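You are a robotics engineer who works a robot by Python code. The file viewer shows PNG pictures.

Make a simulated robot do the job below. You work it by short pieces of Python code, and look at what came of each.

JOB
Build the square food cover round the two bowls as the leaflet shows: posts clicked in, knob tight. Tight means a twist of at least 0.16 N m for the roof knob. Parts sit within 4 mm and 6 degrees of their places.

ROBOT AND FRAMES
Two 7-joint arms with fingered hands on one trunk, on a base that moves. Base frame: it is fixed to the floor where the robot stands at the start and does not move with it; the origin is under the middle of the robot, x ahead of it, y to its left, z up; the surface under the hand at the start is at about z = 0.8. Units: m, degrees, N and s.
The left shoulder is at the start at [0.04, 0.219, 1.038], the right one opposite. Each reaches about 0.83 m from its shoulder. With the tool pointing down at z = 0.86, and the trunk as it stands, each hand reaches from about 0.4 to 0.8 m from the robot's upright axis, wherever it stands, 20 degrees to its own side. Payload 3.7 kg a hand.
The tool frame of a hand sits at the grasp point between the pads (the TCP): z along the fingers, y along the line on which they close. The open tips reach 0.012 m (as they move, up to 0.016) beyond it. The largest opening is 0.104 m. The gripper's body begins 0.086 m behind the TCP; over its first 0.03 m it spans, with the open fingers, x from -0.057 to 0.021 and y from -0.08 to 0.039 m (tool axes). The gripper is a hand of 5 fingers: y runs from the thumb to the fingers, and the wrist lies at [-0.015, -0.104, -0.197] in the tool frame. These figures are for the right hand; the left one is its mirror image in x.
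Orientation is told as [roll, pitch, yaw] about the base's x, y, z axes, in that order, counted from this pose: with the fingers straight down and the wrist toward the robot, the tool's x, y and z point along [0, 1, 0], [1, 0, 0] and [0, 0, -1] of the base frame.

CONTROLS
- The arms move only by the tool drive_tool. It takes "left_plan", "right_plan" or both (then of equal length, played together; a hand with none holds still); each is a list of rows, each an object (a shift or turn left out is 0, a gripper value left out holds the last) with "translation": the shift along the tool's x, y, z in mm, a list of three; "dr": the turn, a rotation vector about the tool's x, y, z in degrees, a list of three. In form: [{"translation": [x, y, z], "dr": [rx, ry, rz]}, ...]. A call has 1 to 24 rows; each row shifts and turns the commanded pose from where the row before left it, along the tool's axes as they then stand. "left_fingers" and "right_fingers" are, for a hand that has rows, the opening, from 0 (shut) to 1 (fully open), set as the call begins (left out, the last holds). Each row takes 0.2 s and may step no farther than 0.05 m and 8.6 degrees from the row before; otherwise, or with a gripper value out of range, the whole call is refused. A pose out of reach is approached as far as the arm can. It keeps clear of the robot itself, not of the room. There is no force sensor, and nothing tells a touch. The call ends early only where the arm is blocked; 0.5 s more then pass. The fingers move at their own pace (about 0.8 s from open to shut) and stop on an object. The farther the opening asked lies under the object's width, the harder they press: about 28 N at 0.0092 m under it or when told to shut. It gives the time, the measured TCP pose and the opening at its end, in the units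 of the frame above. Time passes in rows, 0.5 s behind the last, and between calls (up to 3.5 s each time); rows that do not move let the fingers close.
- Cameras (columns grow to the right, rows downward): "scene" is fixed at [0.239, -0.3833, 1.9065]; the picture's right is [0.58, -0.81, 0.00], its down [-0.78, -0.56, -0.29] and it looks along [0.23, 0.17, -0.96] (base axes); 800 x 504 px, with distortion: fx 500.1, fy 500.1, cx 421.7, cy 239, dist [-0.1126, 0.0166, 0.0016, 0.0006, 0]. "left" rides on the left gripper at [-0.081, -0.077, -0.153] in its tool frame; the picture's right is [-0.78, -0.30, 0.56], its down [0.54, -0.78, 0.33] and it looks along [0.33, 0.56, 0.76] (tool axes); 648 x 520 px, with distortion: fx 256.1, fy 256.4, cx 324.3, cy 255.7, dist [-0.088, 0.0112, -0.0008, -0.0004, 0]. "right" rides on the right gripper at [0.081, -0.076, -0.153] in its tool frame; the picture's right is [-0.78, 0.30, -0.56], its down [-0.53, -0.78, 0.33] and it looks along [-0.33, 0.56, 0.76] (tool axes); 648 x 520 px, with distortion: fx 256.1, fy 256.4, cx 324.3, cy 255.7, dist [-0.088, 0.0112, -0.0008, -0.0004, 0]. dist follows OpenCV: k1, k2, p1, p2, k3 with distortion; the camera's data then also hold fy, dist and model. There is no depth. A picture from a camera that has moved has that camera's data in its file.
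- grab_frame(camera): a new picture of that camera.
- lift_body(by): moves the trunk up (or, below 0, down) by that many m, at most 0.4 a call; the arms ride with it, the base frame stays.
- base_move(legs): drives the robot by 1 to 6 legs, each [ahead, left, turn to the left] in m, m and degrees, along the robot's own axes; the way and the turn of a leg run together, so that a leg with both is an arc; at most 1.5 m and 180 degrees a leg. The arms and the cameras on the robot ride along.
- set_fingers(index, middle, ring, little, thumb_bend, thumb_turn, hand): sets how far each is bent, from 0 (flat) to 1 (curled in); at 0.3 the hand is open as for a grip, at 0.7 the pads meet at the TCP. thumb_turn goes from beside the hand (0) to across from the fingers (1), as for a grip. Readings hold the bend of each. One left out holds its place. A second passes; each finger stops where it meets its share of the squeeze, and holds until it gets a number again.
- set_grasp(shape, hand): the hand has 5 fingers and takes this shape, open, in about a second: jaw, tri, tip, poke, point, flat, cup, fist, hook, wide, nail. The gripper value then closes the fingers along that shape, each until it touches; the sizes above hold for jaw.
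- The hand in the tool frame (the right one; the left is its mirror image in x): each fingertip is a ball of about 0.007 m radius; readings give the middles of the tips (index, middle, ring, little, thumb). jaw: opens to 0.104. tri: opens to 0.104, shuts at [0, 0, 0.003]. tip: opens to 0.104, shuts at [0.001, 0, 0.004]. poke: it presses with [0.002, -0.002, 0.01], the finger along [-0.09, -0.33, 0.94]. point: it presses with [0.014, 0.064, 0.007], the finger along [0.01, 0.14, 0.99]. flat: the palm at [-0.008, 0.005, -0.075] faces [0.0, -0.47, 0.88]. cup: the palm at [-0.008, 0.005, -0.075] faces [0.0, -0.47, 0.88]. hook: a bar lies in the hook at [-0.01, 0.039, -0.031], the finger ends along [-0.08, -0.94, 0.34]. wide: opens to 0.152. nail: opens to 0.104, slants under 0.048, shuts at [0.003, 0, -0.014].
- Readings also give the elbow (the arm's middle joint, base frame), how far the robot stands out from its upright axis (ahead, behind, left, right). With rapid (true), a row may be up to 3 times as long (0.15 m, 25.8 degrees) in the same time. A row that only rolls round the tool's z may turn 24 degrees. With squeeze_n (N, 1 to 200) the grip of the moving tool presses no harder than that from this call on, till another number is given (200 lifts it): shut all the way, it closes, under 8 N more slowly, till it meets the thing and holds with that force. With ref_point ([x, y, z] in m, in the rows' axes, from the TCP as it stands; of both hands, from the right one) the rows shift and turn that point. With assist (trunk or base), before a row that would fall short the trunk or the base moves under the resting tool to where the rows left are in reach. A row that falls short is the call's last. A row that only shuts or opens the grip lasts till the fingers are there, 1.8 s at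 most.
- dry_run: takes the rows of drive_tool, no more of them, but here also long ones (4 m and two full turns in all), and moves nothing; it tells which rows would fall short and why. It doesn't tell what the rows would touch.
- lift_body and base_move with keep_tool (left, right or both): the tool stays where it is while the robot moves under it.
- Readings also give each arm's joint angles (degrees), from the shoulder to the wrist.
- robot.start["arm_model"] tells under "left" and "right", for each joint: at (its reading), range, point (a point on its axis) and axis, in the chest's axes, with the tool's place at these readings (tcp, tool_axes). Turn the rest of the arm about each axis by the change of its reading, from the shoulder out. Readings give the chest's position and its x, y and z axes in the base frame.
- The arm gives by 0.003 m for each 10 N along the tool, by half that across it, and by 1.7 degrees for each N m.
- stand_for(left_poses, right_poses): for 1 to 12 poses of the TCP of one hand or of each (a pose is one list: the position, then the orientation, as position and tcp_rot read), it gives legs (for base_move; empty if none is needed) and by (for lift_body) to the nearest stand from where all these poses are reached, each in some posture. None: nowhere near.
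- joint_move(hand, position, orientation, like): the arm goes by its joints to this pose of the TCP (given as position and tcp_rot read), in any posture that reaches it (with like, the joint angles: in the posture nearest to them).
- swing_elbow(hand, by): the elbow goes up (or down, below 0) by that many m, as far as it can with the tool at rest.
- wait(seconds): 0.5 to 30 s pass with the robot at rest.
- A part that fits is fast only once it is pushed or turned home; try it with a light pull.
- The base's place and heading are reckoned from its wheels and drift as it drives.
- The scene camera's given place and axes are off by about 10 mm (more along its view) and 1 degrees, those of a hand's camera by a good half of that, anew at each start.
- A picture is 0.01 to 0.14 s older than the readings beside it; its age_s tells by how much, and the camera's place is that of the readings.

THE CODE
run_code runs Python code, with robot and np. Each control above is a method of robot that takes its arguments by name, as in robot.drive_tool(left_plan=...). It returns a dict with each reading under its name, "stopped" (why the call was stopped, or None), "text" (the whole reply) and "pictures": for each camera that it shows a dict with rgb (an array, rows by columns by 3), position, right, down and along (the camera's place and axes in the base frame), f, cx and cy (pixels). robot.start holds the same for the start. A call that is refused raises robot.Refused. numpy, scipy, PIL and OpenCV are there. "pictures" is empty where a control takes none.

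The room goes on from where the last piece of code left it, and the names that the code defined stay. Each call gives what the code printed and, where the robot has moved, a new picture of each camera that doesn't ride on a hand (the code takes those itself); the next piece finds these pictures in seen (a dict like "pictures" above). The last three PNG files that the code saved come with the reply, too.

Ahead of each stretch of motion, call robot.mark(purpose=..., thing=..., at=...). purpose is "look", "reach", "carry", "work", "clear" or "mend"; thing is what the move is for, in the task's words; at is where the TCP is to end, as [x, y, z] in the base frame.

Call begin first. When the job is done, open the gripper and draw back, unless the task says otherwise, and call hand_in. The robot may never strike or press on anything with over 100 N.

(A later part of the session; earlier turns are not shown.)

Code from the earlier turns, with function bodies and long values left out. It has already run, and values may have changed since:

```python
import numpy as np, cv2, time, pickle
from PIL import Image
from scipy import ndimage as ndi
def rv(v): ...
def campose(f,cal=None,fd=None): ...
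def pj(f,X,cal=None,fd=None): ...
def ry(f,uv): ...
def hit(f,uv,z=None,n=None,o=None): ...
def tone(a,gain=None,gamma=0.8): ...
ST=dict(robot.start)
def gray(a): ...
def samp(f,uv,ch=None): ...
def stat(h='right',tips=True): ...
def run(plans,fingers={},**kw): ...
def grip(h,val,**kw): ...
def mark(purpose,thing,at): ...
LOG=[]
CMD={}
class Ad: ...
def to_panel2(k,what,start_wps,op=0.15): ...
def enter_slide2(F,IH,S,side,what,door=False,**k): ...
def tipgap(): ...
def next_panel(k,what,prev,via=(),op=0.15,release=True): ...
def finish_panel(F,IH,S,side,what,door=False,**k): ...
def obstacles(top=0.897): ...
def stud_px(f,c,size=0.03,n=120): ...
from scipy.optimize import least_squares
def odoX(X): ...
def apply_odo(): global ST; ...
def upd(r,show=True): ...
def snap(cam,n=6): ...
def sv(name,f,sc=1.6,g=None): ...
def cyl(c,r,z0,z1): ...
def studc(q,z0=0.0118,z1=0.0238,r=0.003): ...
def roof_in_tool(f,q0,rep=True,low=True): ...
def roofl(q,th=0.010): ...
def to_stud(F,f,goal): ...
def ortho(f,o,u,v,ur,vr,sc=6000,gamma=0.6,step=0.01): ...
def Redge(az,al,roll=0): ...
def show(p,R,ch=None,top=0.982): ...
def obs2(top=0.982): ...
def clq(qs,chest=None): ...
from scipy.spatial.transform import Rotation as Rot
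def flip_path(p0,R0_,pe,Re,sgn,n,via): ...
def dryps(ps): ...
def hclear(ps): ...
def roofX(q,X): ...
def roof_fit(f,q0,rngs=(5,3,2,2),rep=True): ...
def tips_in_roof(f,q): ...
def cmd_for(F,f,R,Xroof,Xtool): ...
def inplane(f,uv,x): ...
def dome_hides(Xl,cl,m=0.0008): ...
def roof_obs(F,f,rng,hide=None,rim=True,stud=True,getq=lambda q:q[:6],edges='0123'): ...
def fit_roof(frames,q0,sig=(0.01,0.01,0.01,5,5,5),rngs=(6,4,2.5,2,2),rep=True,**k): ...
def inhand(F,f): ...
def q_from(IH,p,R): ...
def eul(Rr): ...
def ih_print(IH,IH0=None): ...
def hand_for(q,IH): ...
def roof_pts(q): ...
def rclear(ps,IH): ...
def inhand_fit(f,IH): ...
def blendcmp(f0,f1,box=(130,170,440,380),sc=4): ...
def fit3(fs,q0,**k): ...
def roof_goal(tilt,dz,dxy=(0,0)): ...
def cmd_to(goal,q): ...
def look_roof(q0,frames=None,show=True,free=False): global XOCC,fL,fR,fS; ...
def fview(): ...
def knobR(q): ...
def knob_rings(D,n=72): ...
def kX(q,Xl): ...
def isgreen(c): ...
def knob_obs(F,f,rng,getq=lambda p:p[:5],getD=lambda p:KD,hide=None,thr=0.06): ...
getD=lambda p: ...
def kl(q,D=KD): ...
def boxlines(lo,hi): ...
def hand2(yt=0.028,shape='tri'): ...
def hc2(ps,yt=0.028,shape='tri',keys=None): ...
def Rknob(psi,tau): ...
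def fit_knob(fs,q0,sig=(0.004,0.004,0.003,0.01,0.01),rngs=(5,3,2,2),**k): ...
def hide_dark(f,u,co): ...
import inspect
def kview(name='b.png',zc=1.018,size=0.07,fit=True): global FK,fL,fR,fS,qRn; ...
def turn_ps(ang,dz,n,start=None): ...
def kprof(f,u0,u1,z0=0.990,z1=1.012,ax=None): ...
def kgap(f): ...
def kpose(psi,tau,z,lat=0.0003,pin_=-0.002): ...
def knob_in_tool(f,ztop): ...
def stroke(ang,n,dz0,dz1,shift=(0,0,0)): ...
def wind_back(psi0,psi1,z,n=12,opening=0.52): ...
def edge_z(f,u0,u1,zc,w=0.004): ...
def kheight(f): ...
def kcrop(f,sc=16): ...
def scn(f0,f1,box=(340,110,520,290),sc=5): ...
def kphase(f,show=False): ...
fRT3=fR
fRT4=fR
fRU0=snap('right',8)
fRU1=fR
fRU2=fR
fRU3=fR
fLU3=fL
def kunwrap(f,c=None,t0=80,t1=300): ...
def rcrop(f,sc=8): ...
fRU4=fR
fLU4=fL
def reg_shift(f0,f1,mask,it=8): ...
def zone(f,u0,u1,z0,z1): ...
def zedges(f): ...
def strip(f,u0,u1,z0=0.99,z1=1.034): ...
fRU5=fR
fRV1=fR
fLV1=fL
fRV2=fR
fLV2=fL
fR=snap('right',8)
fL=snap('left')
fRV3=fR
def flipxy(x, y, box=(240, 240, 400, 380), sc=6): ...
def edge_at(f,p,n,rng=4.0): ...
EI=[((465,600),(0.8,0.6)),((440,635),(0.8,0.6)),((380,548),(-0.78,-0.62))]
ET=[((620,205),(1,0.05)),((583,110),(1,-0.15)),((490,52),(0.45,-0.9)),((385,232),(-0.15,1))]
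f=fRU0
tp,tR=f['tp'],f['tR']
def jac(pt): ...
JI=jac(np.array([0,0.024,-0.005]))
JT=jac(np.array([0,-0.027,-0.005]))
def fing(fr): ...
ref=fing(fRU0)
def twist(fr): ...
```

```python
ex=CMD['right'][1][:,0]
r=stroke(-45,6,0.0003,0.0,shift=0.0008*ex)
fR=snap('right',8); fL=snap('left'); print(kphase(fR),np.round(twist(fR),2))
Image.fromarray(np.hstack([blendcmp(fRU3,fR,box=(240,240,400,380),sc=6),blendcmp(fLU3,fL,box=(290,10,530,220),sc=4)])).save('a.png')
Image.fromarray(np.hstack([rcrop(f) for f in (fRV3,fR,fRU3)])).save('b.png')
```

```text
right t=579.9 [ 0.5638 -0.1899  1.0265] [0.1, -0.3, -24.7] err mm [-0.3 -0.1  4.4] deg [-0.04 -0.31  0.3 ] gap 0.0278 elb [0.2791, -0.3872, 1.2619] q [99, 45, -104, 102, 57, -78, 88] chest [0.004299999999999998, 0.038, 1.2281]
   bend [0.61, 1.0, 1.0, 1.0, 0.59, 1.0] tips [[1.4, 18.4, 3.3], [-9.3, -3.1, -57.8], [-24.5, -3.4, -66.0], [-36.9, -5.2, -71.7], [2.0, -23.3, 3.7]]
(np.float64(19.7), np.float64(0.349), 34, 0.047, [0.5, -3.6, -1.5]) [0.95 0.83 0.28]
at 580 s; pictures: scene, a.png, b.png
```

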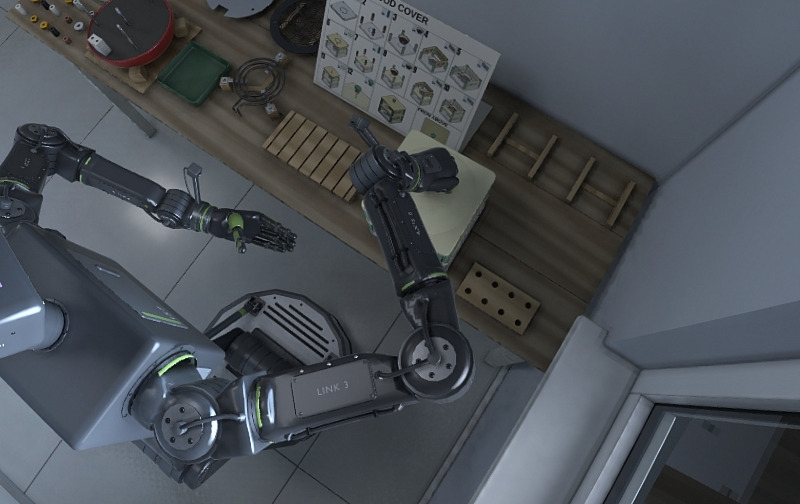

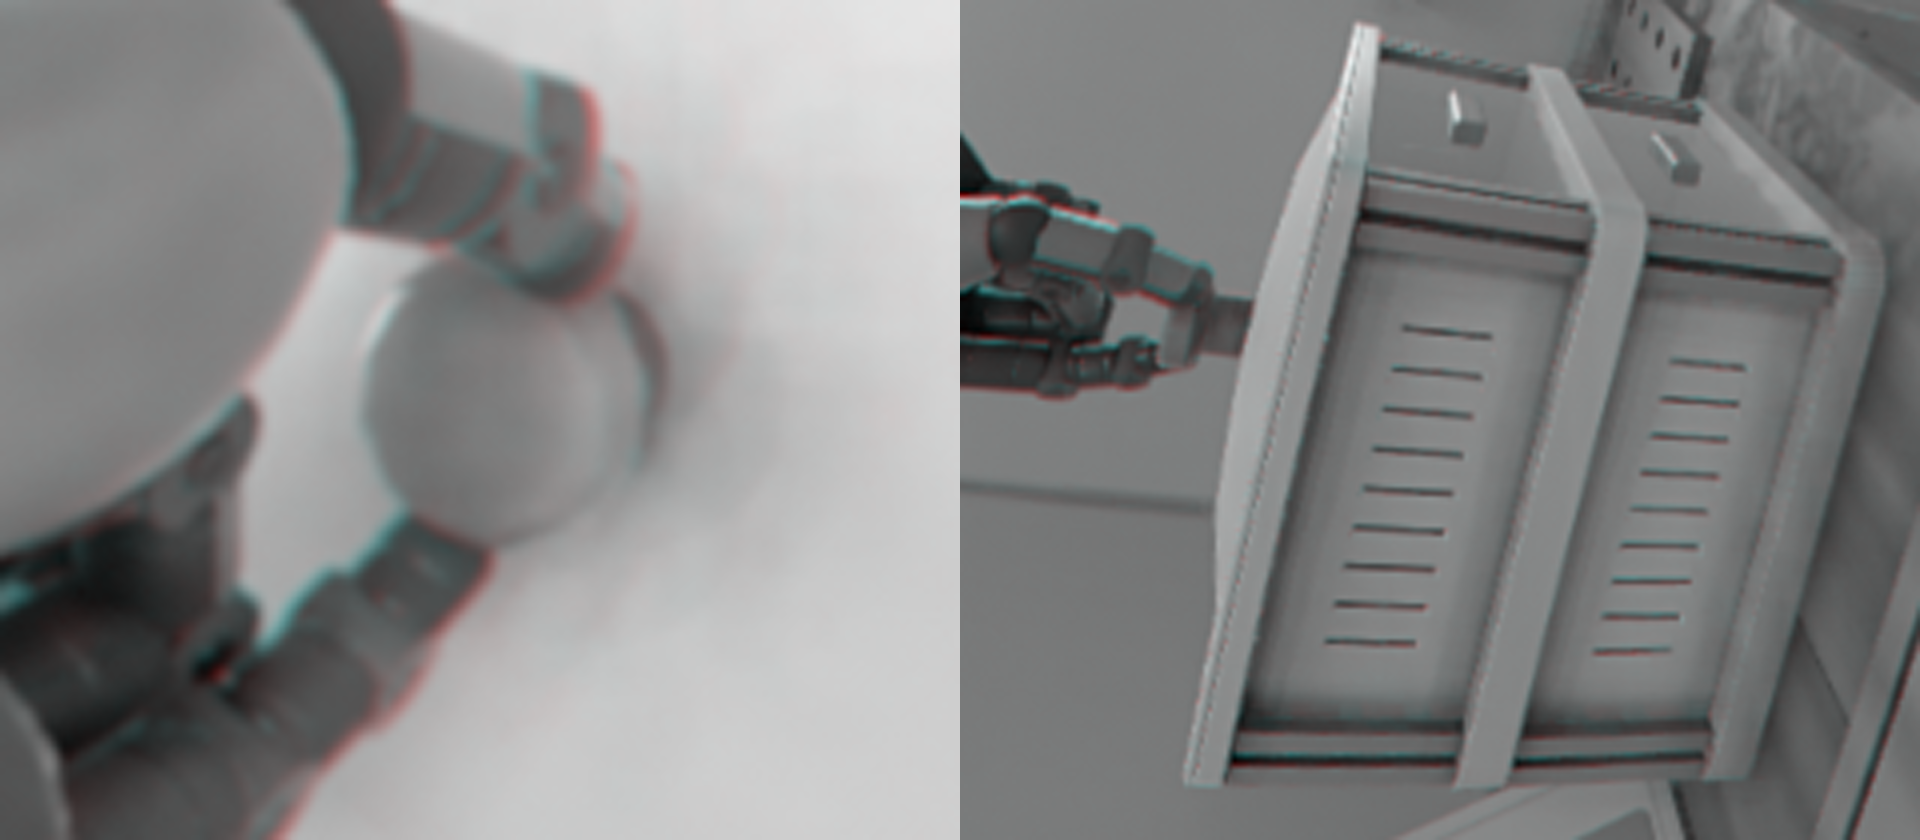

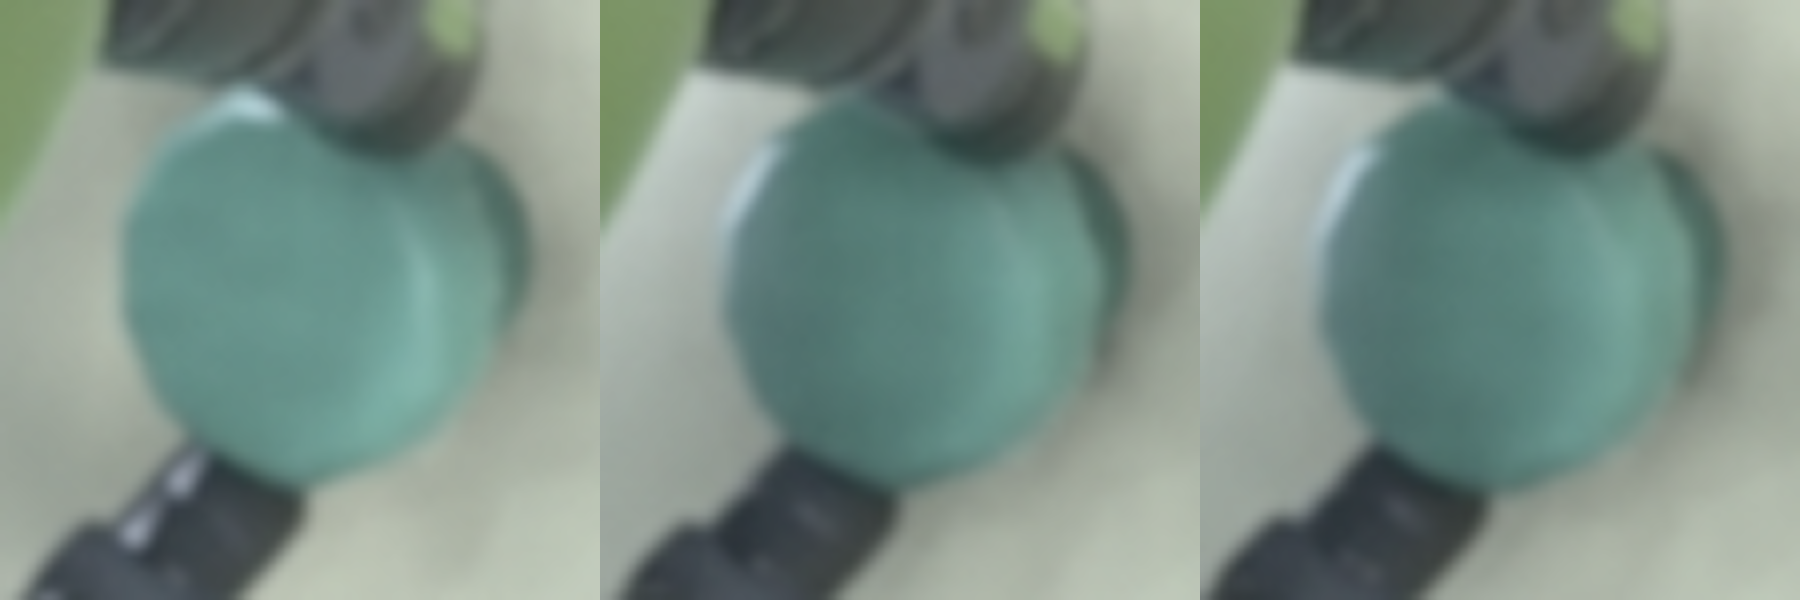

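```python
fRV4=fR; fLV4=fL
def topdome(f):
    g={k:v for k,v in f.items() if k!='fd'}; zd=zedges(g); zd=np.mean([edge_z(g,s*0.022-0.007,s*0.022+0.007,zd,0.005) for s in(-1,1)])
    zt=edge_z(g,-0.004,0.006,zd+0.029); zt=edge_z(g,-0.004,0.006,zt); return round((zt-zd)*1000,2)
for grp in (('U1','V1','V2'),('T1','U2','V3'),('T2','U3','V4'),('6k','9k','T4','U5')): print([(n_,topdome(globals()['fL'+n_])) for n_ in grp])
r=stroke(-40,6,0.0,0.0)
fR=snap('right',8); fL=snap('left'); print(kphase(fR),np.round(twist(fR),2))
Image.fromarray(np.hstack([blendcmp(fRU4,fR,box=(240,240,400,380),sc=6),blendcmp(fLU4,fL,box=(290,10,530,220),sc=4)])).save('a.png')
Image.fromarray(np.hstack([rcrop(f) for f in (fRV4,fR,fRU4)])).save('b.png')
```

```text
[('U1', np.float64(28.93)), ('V1', np.float64(27.86)), ('V2', np.float64(28.18))]
[('T1', np.float64(29.45)), ('U2', np.float64(28.85)), ('V3', np.float64(28.07))]
[('T2', np.float64(29.74)), ('U3', np.float64(29.37)), ('V4', np.float64(28.96))]
[('6k', np.float64(30.19)), ('9k', np.float64(30.26)), ('T4', np.float64(29.49)), ('U5', np.float64(29.01))]
right t=581.6 [ 0.5635 -0.1896  1.0265] [0.4, -0.4, -64.6] err mm [-0.2  0.9  4.4] deg [-0.19 -0.53  0.4 ] gap 0.0273 elb [0.321, -0.3331, 1.2589] q [97, 32, -102, 89, 64, -101, 120] chest [0.005399999999999988, 0.0392, 1.2272]
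   bend [0.6, 1.0, 1.0, 1.0, 0.58, 1.0] tips [[-0.5, 19.1, 3.9], [-9.3, -3.1, -57.8], [-24.5, -3.4, -66.0], [-36.9, -5.2, -71.7], [-1.2, -21.4, 3.1]]
(np.float64(27.0), np.float64(0.188), 69, 0.066, [-1.2, -3.2, -1.5]) [-0.01 -0.66  0.7 ]
at 582 s; pictures: scene, a.png, b.png
```

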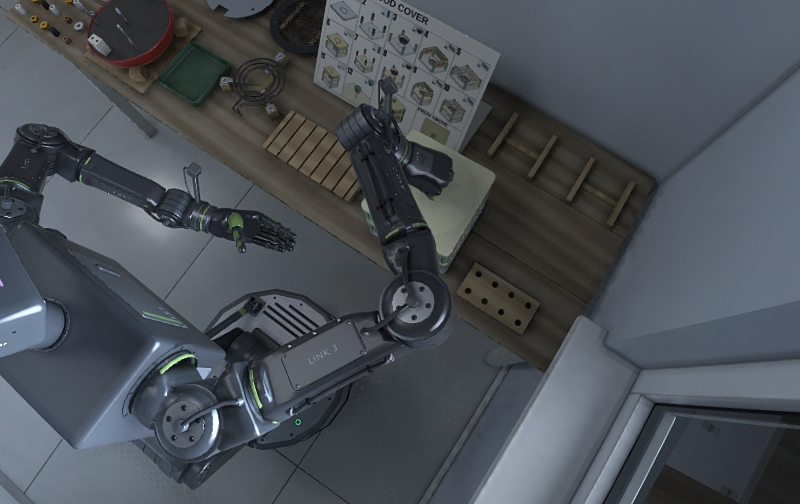

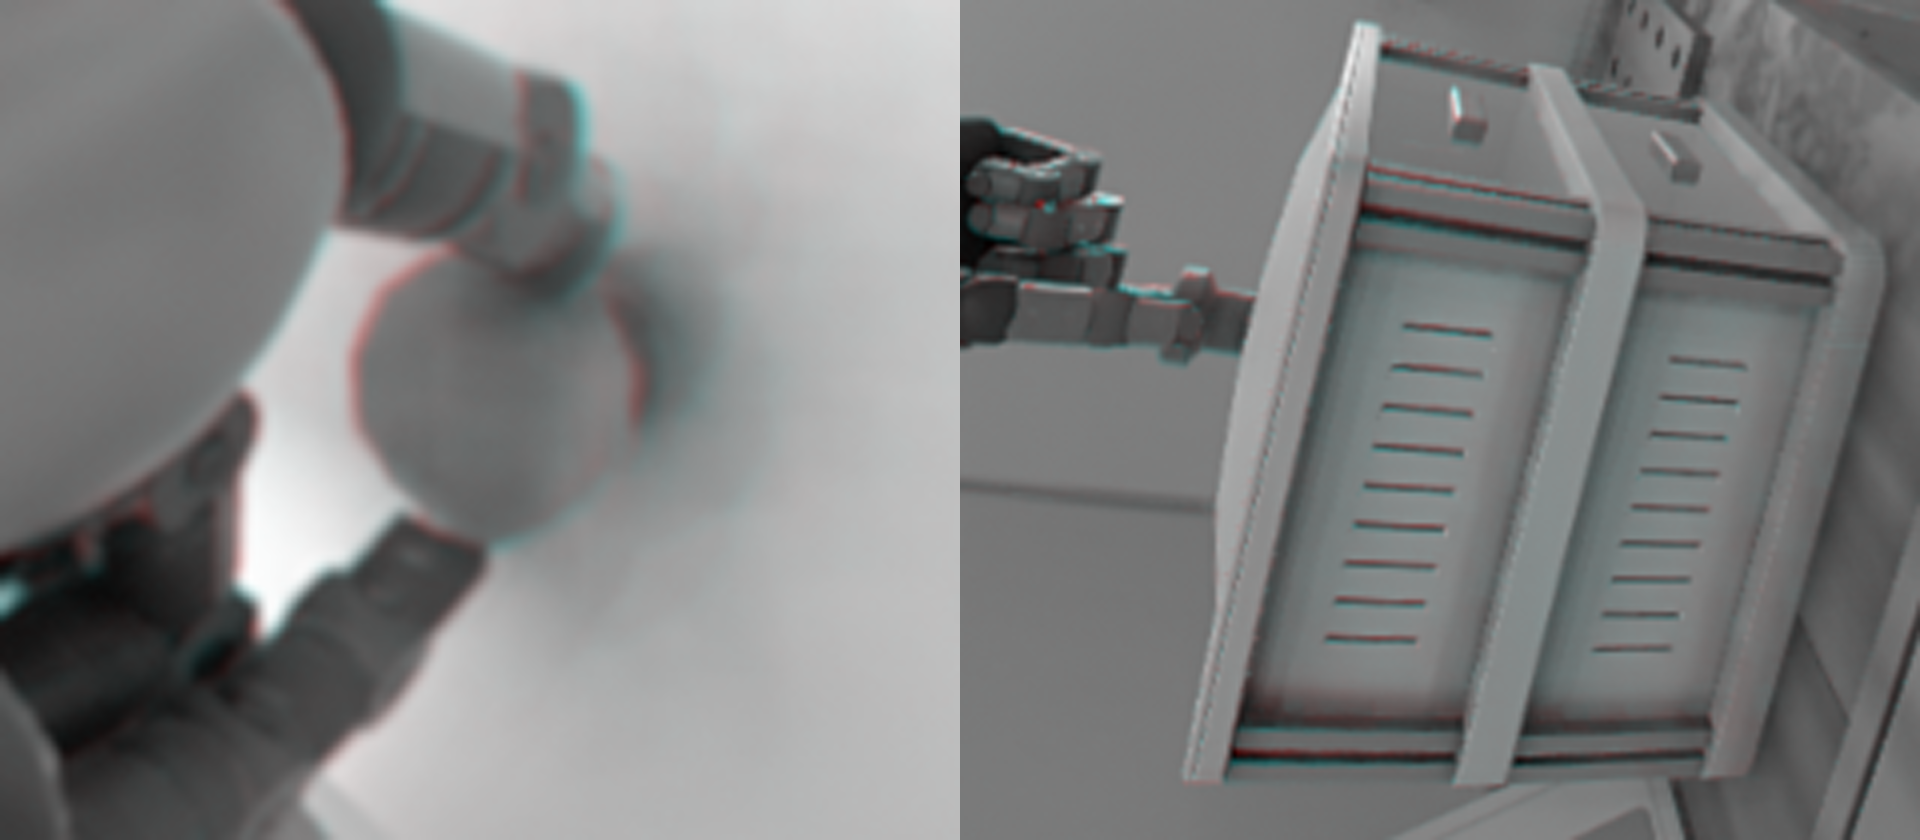

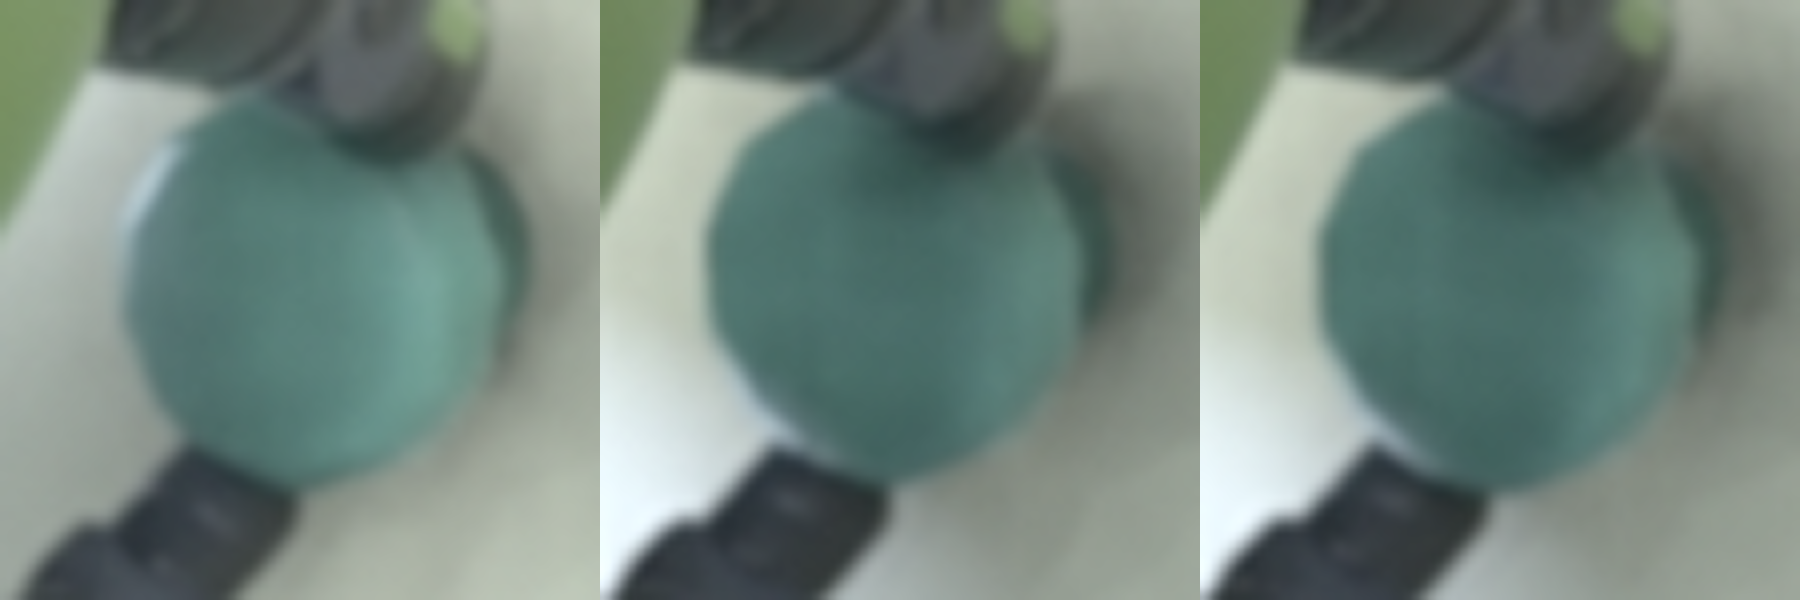

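```python
fRV5=fR; fLV5=fL
ex=CMD['right'][1][:,0]
r=stroke(-20,4,0.0,0.0,shift=-0.0006*ex)
fR=snap('right',8); fL=snap('left'); print(kphase(fR),np.round(twist(fR),2))
Image.fromarray(np.hstack([blendcmp(fRV5,fR,box=(240,240,400,380),sc=6),blendcmp(fLV5,fL,box=(290,10,530,220),sc=4)])).save('a.png')
Image.fromarray(np.hstack([rcrop(f) for f in (fRV5,fR)])).save('b.png')
```

```text
right t=582.9 [ 0.5616 -0.1901  1.025 ] [0.0, -0.3, -85.0] err mm [-1.2  0.8  2.9] deg [-0.3  -0.03 -0.  ] gap 0.0273 elb [0.3351, -0.2948, 1.2755] q [101, 25, -108, 78, 76, -106, 134] chest [0.005599999999999994, 0.0383, 1.2237]
   bend [0.6, 1.0, 1.0, 1.0, 0.58, 1.0] tips [[-0.5, 19.1, 3.9], [-9.3, -3.1, -57.8], [-24.5, -3.4, -66.0], [-36.9, -5.2, -71.7], [-3.2, -22.1, 2.4]]
(np.float64(7.7), np.float64(0.082), 64, 0.054, [-1.4, -1.9, -1.5]) [ 0.37 -2.18  0.75]
at 583 s; pictures: scene, a.png, b.png
```

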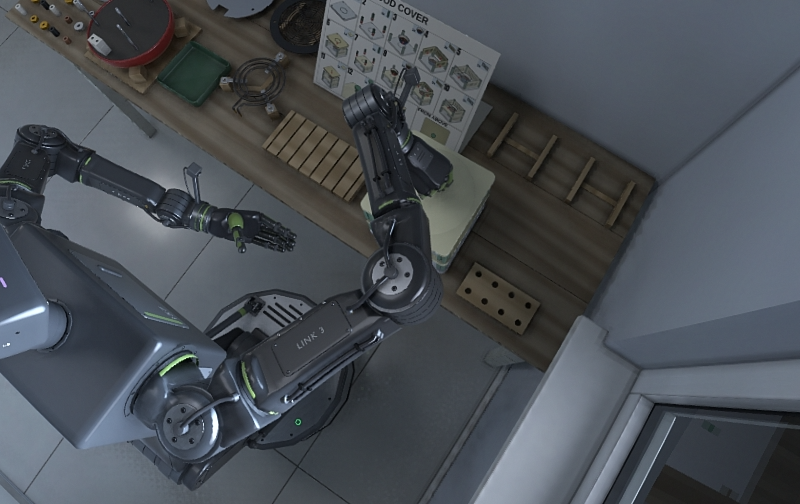

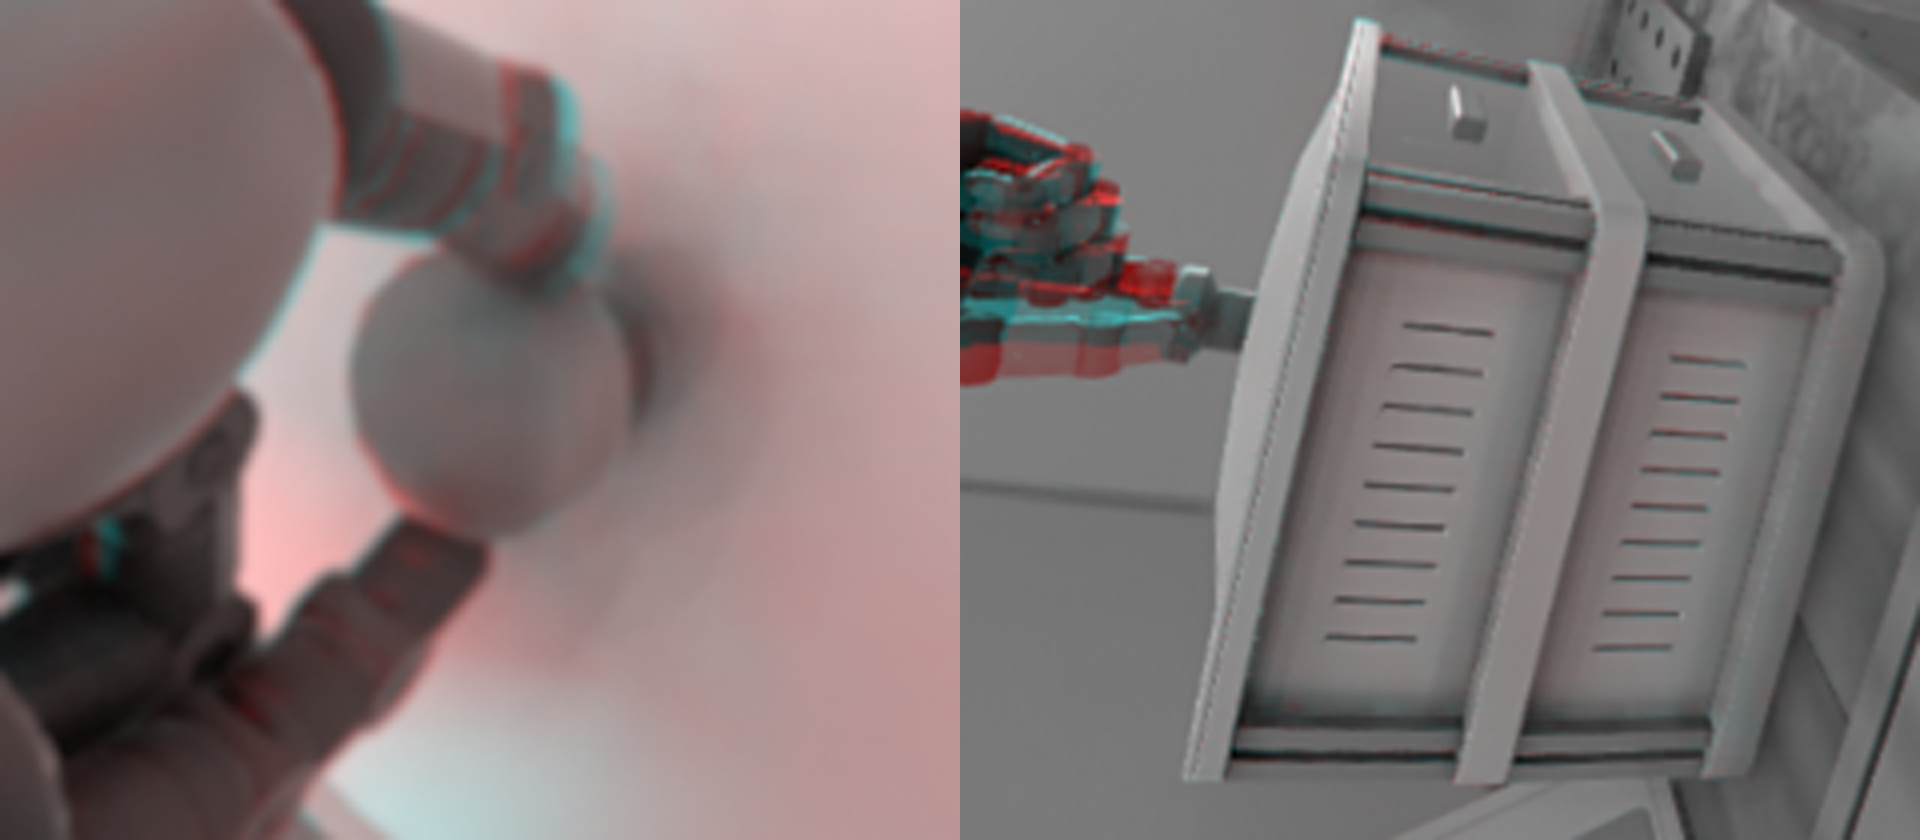

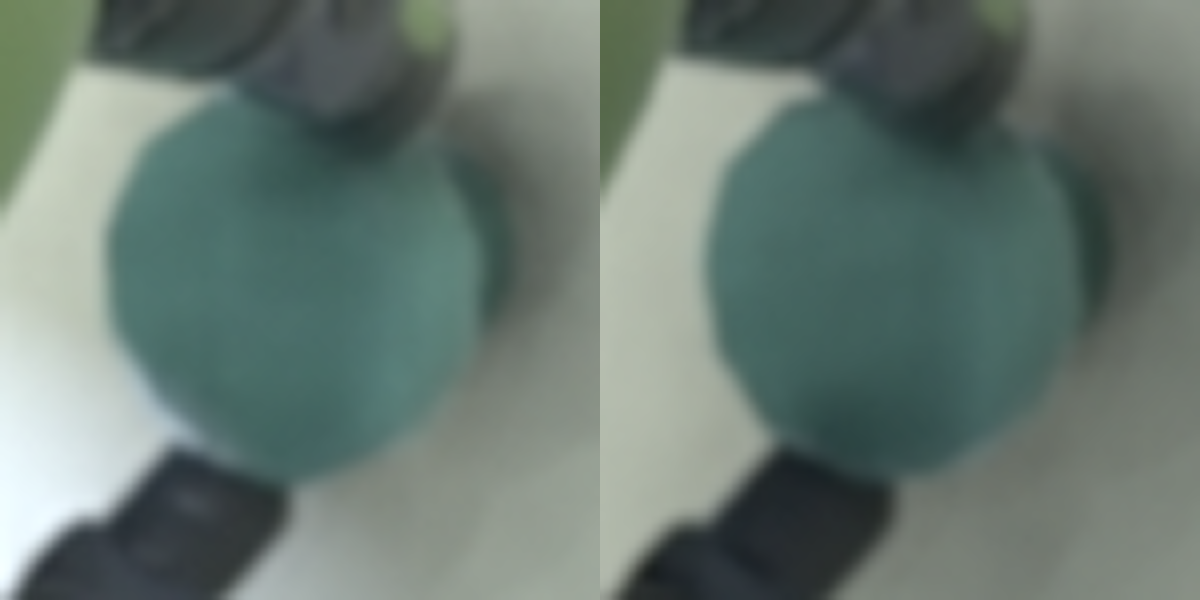

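```python
fRV6=snap('right',12); fLV6=snap('left',8); fSV6=snap('scene')
sv('a.png',fRV6,2.2); print(ST['right_tcp_rot'],ST['right_position'],np.round(ST['right_joint angles'],2))
for l in LOG[-32:]:
    if 'right_tcp_rot' in l: print(l['clock'],l['right_tcp_rot'],l['right_finger_gap'])
```

```text
[0.0, -0.3, -85.0] [0.5616, -0.1901, 1.025] [ 101.    24.9 -108.2   78.1   76.3 -105.7  134.2]
514.7 [0.1, 0.0, 112.0] 0.0284
517.2 [-0.1, -0.4, -1.7] 0.0278
519.7 [0.3, -0.3, -116.2] 0.0278
524.2 [-0.2, 0.1, 112.5] 0.0543
525.7 [-0.1, 0.2, 112.2] 0.0293
529.9 [0.3, -0.3, -115.8] 0.0282
534.2 [-0.2, -0.6, 112.3] 0.0545
536.1 [-0.2, -0.1, 112.3] 0.0281
539.3 [0.0, -0.4, -55.9] 0.0285
540.9 [0.4, -0.4, -115.8] 0.0291
545.0 [-0.2, 0.0, 100.2] 0.0535
545.7 [-0.1, 0.1, 100.1] 0.0447
547.5 [-0.1, 0.1, 100.0] 0.0272
549.6 [-0.1, -0.3, 20.2] 0.0279
551.2 [-0.1, -0.5, -20.1] 0.028
552.7 [0.2, -0.3, -65.1] 0.028
554.2 [0.2, -0.4, -112.9] 0.028
558.5 [-0.1, -0.1, 100.1] 0.0515
560.2 [-0.1, 0.0, 100.0] 0.0289
562.1 [0.0, -0.3, 55.1] 0.0276
563.6 [0.0, -0.3, 15.1] 0.0276
565.1 [0.0, -0.3, -24.7] 0.0277
566.7 [0.4, -0.3, -65.0] 0.0277
568.2 [0.2, -0.5, -113.1] 0.0275
572.3 [-0.1, 0.1, 100.3] 0.0523
574.2 [-0.1, 0.2, 100.1] 0.0273
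575.9 [-0.1, -0.1, 54.9] 0.0278
576.9 [0.0, -0.4, 45.1] 0.0278
578.3 [0.1, -0.2, 20.4] 0.0278
579.9 [0.1, -0.3, -24.7] 0.0278
581.6 [0.4, -0.4, -64.6] 0.0273
582.9 [0.0, -0.3, -85.0] 0.0273
at 583 s; pictures: a.png
```

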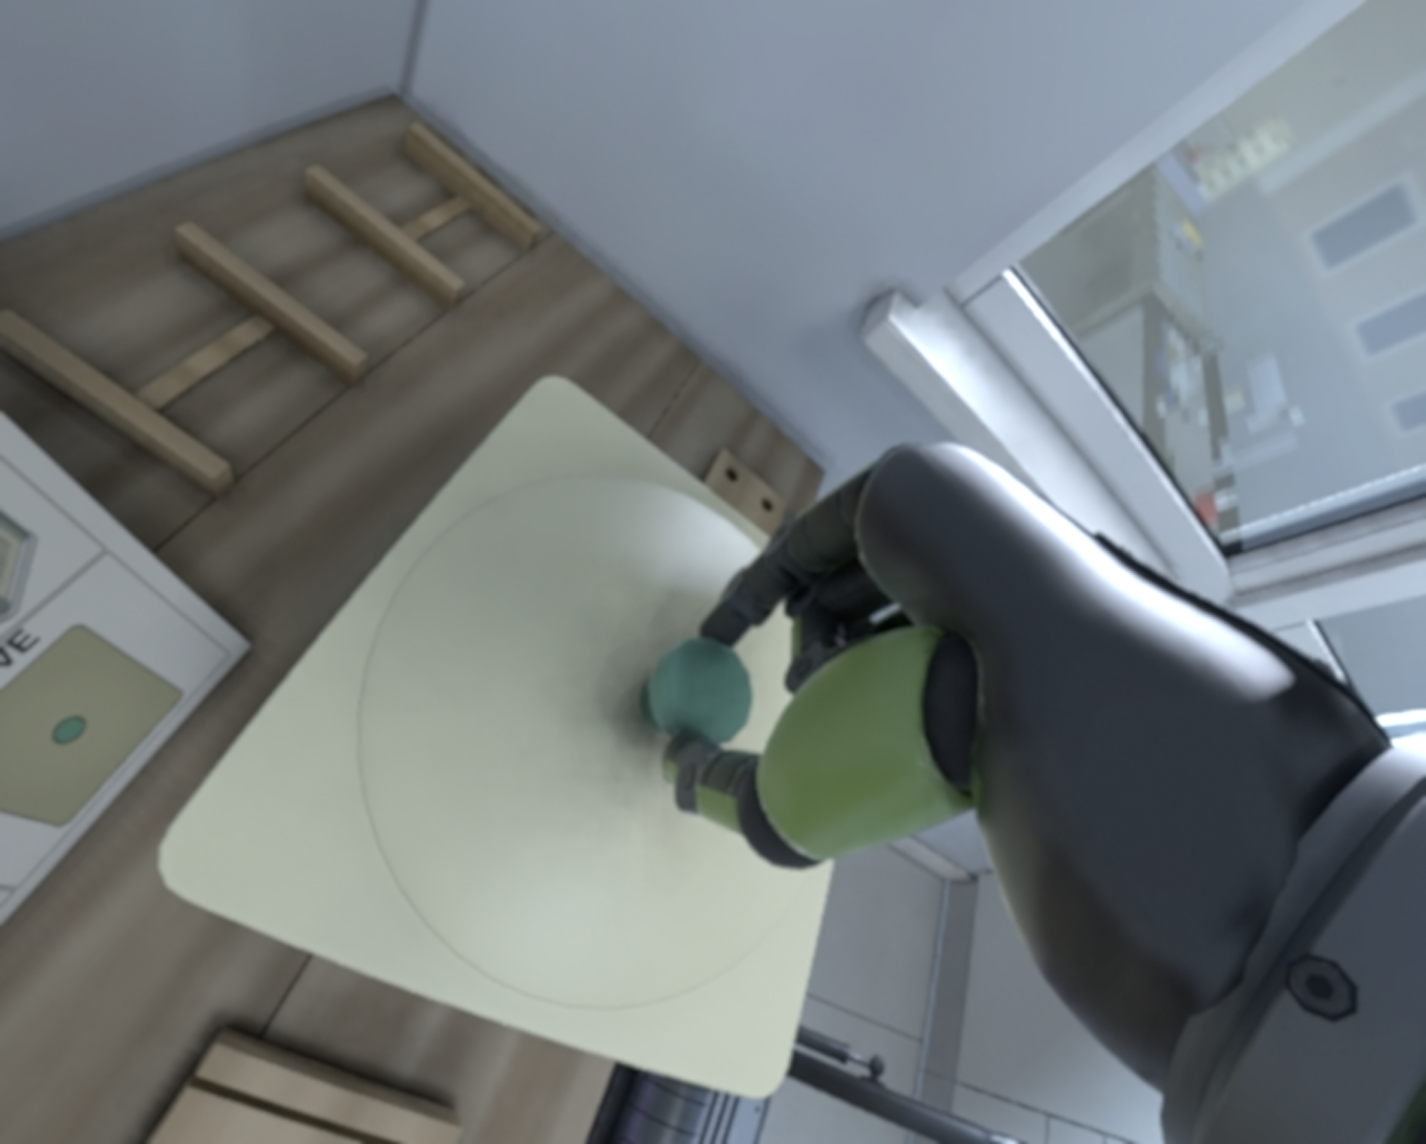

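```python
ps=turn_ps(-10,-0.0004,4); ps=[CMD['right']]*2+ps
r=run({'right':ps},{'right':0.0},squeeze_n=20); stat('right')
fR=snap('right',12); fL=snap('left',8); print(kphase(fR),np.round(twist(fR),2))
Image.fromarray(np.hstack([blendcmp(fRV6,fR,box=(240,240,400,380),sc=6),blendcmp(fLV6,fL,box=(290,10,530,220),sc=4)])).save('a.png')
Image.fromarray(np.hstack([rcrop(f) for f in (fRV5,fRV6,fR)])).save('b.png')
```

```text
right t=584.5 [ 0.5611 -0.1897  1.0249] [0.4, -0.2, -94.4] err mm [-1.5  1.2  3.2] deg [-0.23 -0.38  0.6 ] gap 0.024 elb [0.3387, -0.2772, 1.2849] q [102, 22, -113, 72, 84, -106, 141] chest [0.0058, 0.0395, 1.227]
   bend [0.61, 1.0, 1.0, 1.0, 0.58, 1.0] tips [[-0.5, 17.9, 4.1], [-9.3, -3.1, -57.8], [-24.5, -3.4, -66.0], [-36.9, -5.2, -71.7], [0.3, -22.1, 3.1]]
(np.float64(21.8), np.float64(0.052), 60, 0.062, [-1.4, -2.9, -1.5]) [-0.41 -0.06  0.92]
at 585 s; pictures: scene, a.png, b.png
```

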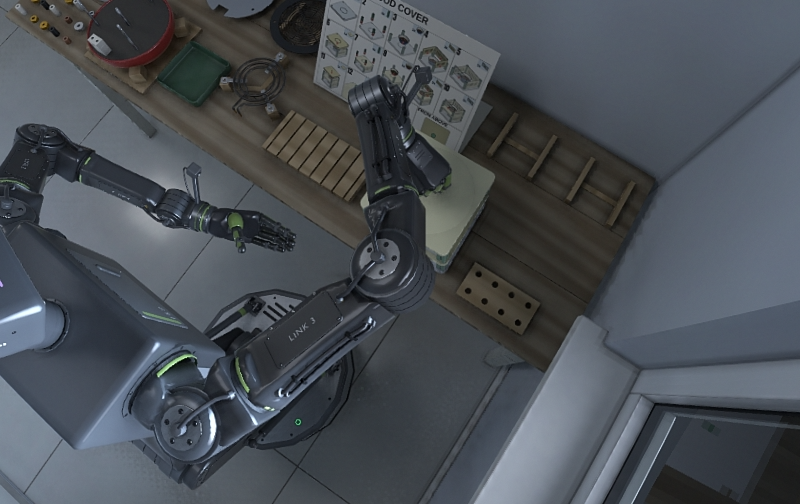

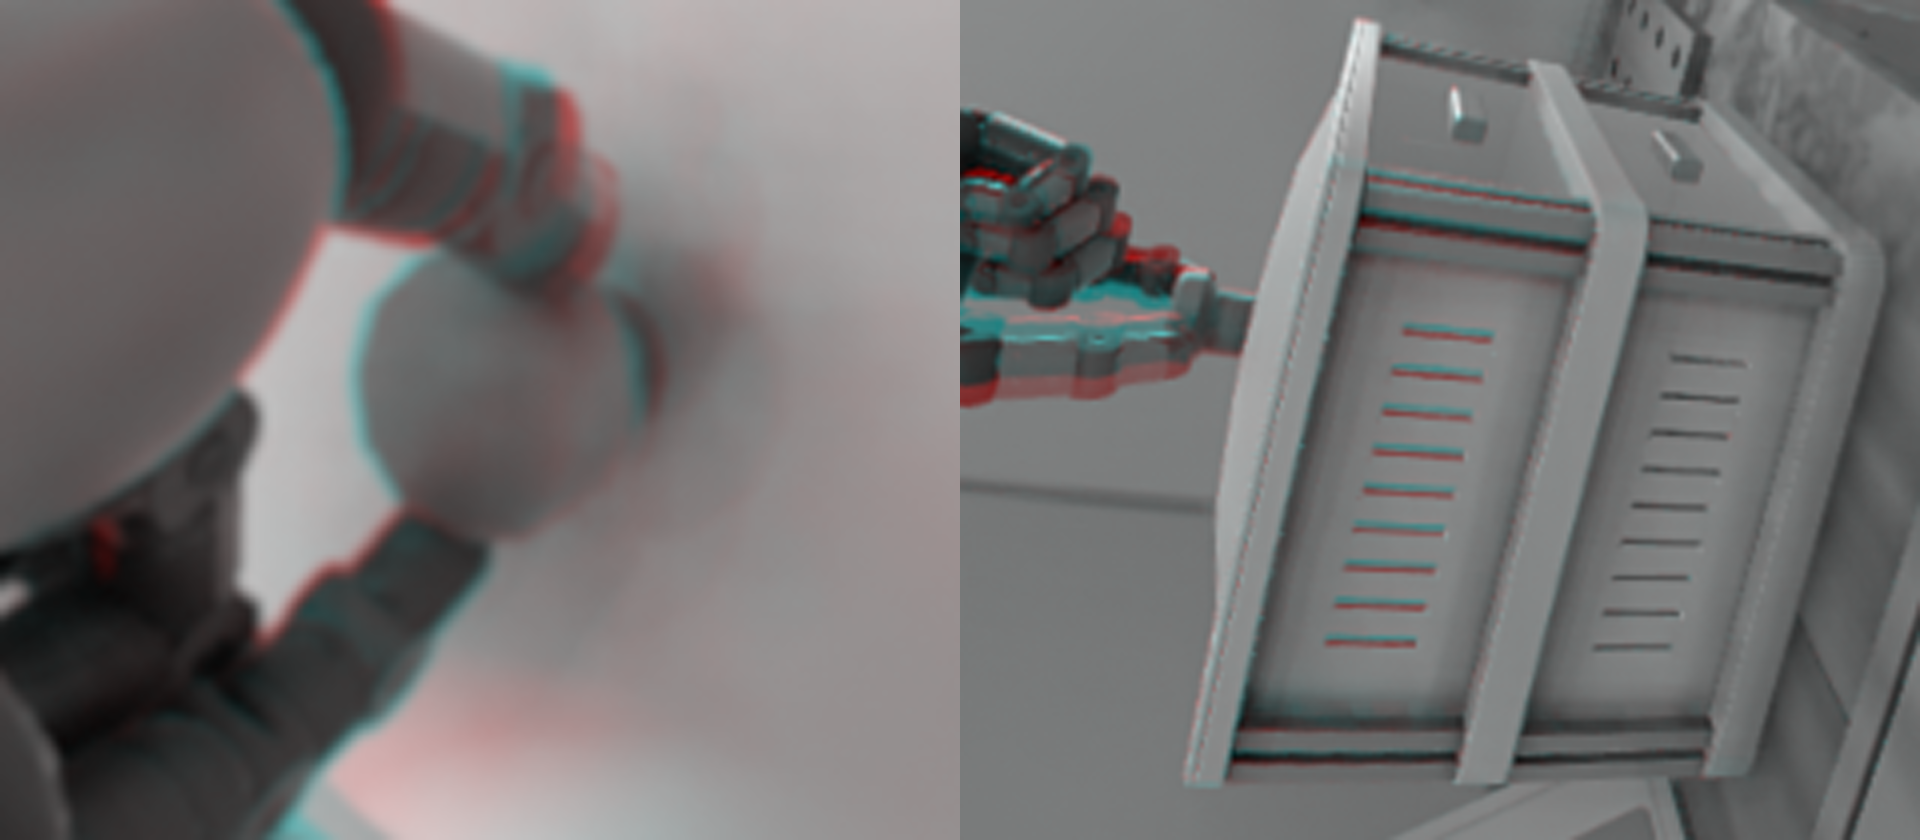

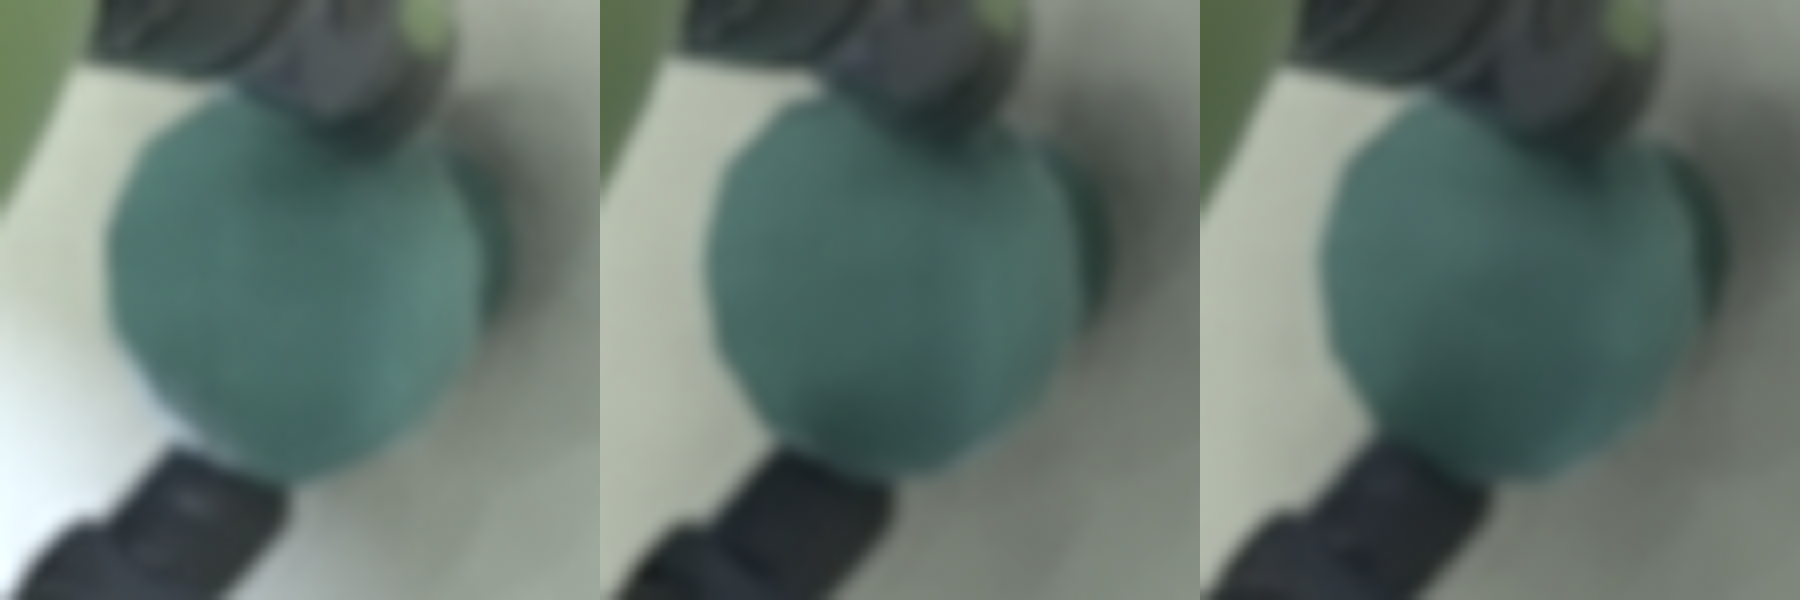

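```python
fRV7=fR; fLV7=fL
def depth_pts(f,uv):
    pos,Rc=campose(f)[:2] if isinstance(campose(f),tuple) else None
    return pos,Rc
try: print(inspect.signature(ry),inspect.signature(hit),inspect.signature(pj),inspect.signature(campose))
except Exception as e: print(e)
print({k:(np.shape(v) if hasattr(v,'shape') else type(v).__name__) for k,v in fR.items()}); print(campose(fR)); print(ry(fR,np.array([[324.,255.]])))
```

```text
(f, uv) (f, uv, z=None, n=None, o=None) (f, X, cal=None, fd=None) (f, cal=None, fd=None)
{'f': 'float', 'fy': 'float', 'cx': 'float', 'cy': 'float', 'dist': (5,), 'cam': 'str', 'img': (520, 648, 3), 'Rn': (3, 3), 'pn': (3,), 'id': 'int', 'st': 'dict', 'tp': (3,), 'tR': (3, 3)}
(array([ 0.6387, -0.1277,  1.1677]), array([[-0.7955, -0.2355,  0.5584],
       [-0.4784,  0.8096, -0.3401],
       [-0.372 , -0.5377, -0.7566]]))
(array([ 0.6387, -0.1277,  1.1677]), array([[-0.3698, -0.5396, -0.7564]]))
at 585 s; pictures: none, as the robot has not moved
```

```python
def handmask():
    m=np.zeros((520,648),np.uint8)
    cv2.fillPoly(m,[np.array([(280,275),(330,245),(380,190),(450,190),(520,235),(648,320),(648,520),(515,520),(440,390),(340,410),(285,380)],np.int32)],1); return m>0
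def room_pts(f,uv):
    o,d=ry(f,uv); X=np.full((len(uv),3),np.nan); tb=np.full(len(uv),np.inf); kind=np.zeros(len(uv),int)
    def put(t,ok,k):
        ok=ok&(t>0)&(t<tb); tb[ok]=t[ok]; kind[ok]=k
    t=(0.986-o[2])/d[:,2]; P=o+t[:,None]*d; put(t,(np.abs(P[:,:2]-[0.563,-0.19]).max(1)<0.125),9)
    t=(0.805-o[2])/d[:,2]; P=o+t[:,None]*d; put(t,(P[:,0]>0.42)&(P[:,1]>-0.6),1)
    t=(-0.607-o[1])/d[:,1]; put(t,np.ones(len(uv),bool),2)
    t=(0-o[2])/d[:,2]; put(t,np.ones(len(uv),bool),3)
    t=(0.96-o[0])/d[:,0]; put(t,np.ones(len(uv),bool),4)
    return o,d,tb,kind
def relpose(f0,f1,show=None):
    g=lambda f:np.clip(gray(tone(f['img'],None,0.7).astype(float)),0,255).astype(np.float32)
    a=g(f0); b=g(f1); hm=handmask()
    uv=cv2.goodFeaturesToTrack(a.astype(np.uint8),400,0.004,7,mask=(~ndi.binary_dilation(hm,iterations=8)).astype(np.uint8),blockSize=7)[:,0].astype(float)
    o,d,t,kind=room_pts(f0,uv); ok=(kind!=9)&np.isfinite(t)&(uv>14).all(1)&(uv<[634,506]).all(1); uv,d,t,kind=uv[ok],d[ok],t[ok],kind[ok]
    U=[];K=[]; yy,xx=np.mgrid[-7:8,-7:8]; w=np.exp(-(xx**2+yy**2)/60.).ravel(); bs=ndi.spline_filter(b); gy,gx=np.gradient(b)
    for i in range(len(uv)):
        pu=uv[i]+np.c_[xx.ravel(),yy.ravel()]; oo,dd,tt,kk=room_pts(f0,pu)
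        if (kk==9).any(): continue
        if (kk!=kind[i]).any(): tt[:]=t[i]
        q=pj(f1,oo+dd*tt[:,None]); A0=ndi.map_coordinates(a,[pu[:,1],pu[:,0]],order=3); s=np.zeros(2); c=q[112]
        if not(12<c[0]<636 and 12<c[1]<508) or hm[np.clip(q[:,1].astype(int),0,519),np.clip(q[:,0].astype(int),0,647)].any(): continue
        for _ in range(15):
            cc=[q[:,1]+s[1],q[:,0]+s[0]]; B_=ndi.map_coordinates(bs,cc,order=3,prefilter=False)
            A=np.c_[-ndi.map_coordinates(gx,cc,order=1),-ndi.map_coordinates(gy,cc,order=1),A0,np.ones(225)]*w[:,None]
            x=np.linalg.lstsq(A,B_*w,rcond=None)[0]; s+=np.clip(x[:2],-1,1)
        res=np.std(B_*w-A@x); M=A[:,:2]-A[:,2:]@np.linalg.lstsq(A[:,2:],A[:,:2],rcond=None)[0]; cov=np.linalg.inv(M.T@M+1e-6*np.eye(2))*res**2*6+np.eye(2)*0.03**2
        if np.abs(s).max()<6 and 0.6<x[2]<1.6 and np.abs(x[:2]).max()<0.05: U.append((i,c+s,np.linalg.cholesky(np.linalg.inv(cov)).T))
    I=np.array([u[0] for u in U]); Q=np.array([u[1] for u in U]); Wt=np.array([u[2] for u in U]); n=len(I)
    sd=np.where(kind[I]==1,0.04,0.25)
    def fun(p):
        X=o+d[I]*(t[I]*np.exp(p[6:]))[:,None]; e=pj(f1,X,fd=p[:6])-Q
        return np.r_[np.einsum('nij,nj->ni',Wt,e).ravel(),p[6:]/sd]
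    S=least_squares(fun,np.zeros(6+n),loss='soft_l1',x_scale=np.r_[np.full(6,0.001),np.full(n,0.05)]); C=np.linalg.inv(S.jac.T@S.jac)
    p1,R1_=f1['tp']+S.x[:3],rv(S.x[3:6])@f1['tR']; dR=np.degrees(Rot.from_matrix(R1_@f0['tR'].T).as_rotvec())
    print('n',n,'rms',np.sqrt(np.median(S.fun[:2*n]**2)).round(2),'shift mm',((p1-f0['tp'])*1000).round(2),'turn deg',dR.round(3),'sd',np.degrees(np.sqrt(np.diag(C)[3:6])).round(3))
    return dR
for a_,b_,c_ in ((fRV1,fRV2,-10),(fRV5,fRV6,-20),(fRV6,fRV7,-10),(fRU4,fRV5,0),(fRT3,fRU4,0),(fRT4,fRU5,0),(fRU3,fRV4,0),(fRU1,fRV1,0)): print(c_,end=' '); relpose(a_,b_)
```

```text
-10 n 186 rms 0.54 shift mm [-0.96 -0.37  1.09] turn deg [ 0.265  0.014 -9.685] sd [0.008 0.004 0.007]
-20 n 74 rms 0.83 shift mm [-2.14 -1.24 -2.46] turn deg [  0.212   0.388 -20.274] sd [0.054 0.037 0.023]
-10 n 123 rms 0.75 shift mm [ 1.48 -1.1  -2.49] turn deg [-0.046 -0.2   -9.549] sd [0.017 0.014 0.011]
0 n 187 rms 0.96 shift mm [2.86 1.47 2.25] turn deg [-0.154  0.047  0.517] sd [0.005 0.005 0.003]
0 n 167 rms 0.86 shift mm [0.47 1.03 0.67] turn deg [ 0.229 -0.128 -0.047] sd [0.004 0.003 0.002]
0 n 189 rms 0.9 shift mm [ 0.56 -1.07 -1.03] turn deg [-0.12   0.002 -0.015] sd [0.004 0.003 0.002]
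0 n 172 rms 0.36 shift mm [1.1  0.57 1.13] turn deg [ 0.087  0.077 -0.011] sd [0.003 0.008 0.003]
0 n 280 rms 0.72 shift mm [ 0.62 -0.38  2.33] turn deg [-0.256  0.026 -0.306] sd [0.003 0.002 0.004]
at 585 s; pictures: none, as the robot has not moved
```

```python
mark('clear','knob',CMD['right'][0])
grip('right',0.5); stat('right')
fR=snap('right',12); fL=snap('left',8); print(kphase(fR))
relpose(fRV7,fR)
Image.fromarray(np.hstack([blendcmp(fRV7,fR,box=(0,20,420,480),sc=2)[:840],blendcmp(fLV7,fL,box=(290,10,530,220),sc=4)])).save('a.png')
Image.fromarray(np.hstack([rcrop(f) for f in (fRV7,fR)])).save('b.png')
```

```text
right t=586.8 [ 0.5599 -0.1898  1.0228] [0.1, -0.1, -94.8] err mm [-2.7  1.1  1.1] deg [-0.11 -0.09  0.2 ] gap 0.0527 elb [0.3422, -0.2788, 1.2844] q [102, 22, -113, 72, 84, -106, 141] chest [0.0058, 0.0392, 1.2269]
   bend [0.49, 0.93, 0.95, 0.96, 0.5, 1.0] tips [[0.6, 33.1, 4.0], [-8.9, -3.5, -47.2], [-24.7, -6.9, -54.5], [-35.7, -7.5, -61.8], [0.6, -36.1, 2.9]]
(np.float64(15.2), np.float64(0.133), 111, 0.087, [2.1, -2.4, -1.5])
n 177 rms 0.64 shift mm [-0.2  -0.26 -0.62] turn deg [-0.056  0.243 -0.47 ] sd [0.011 0.007 0.005]
at 587 s; pictures: scene, a.png, b.png
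```

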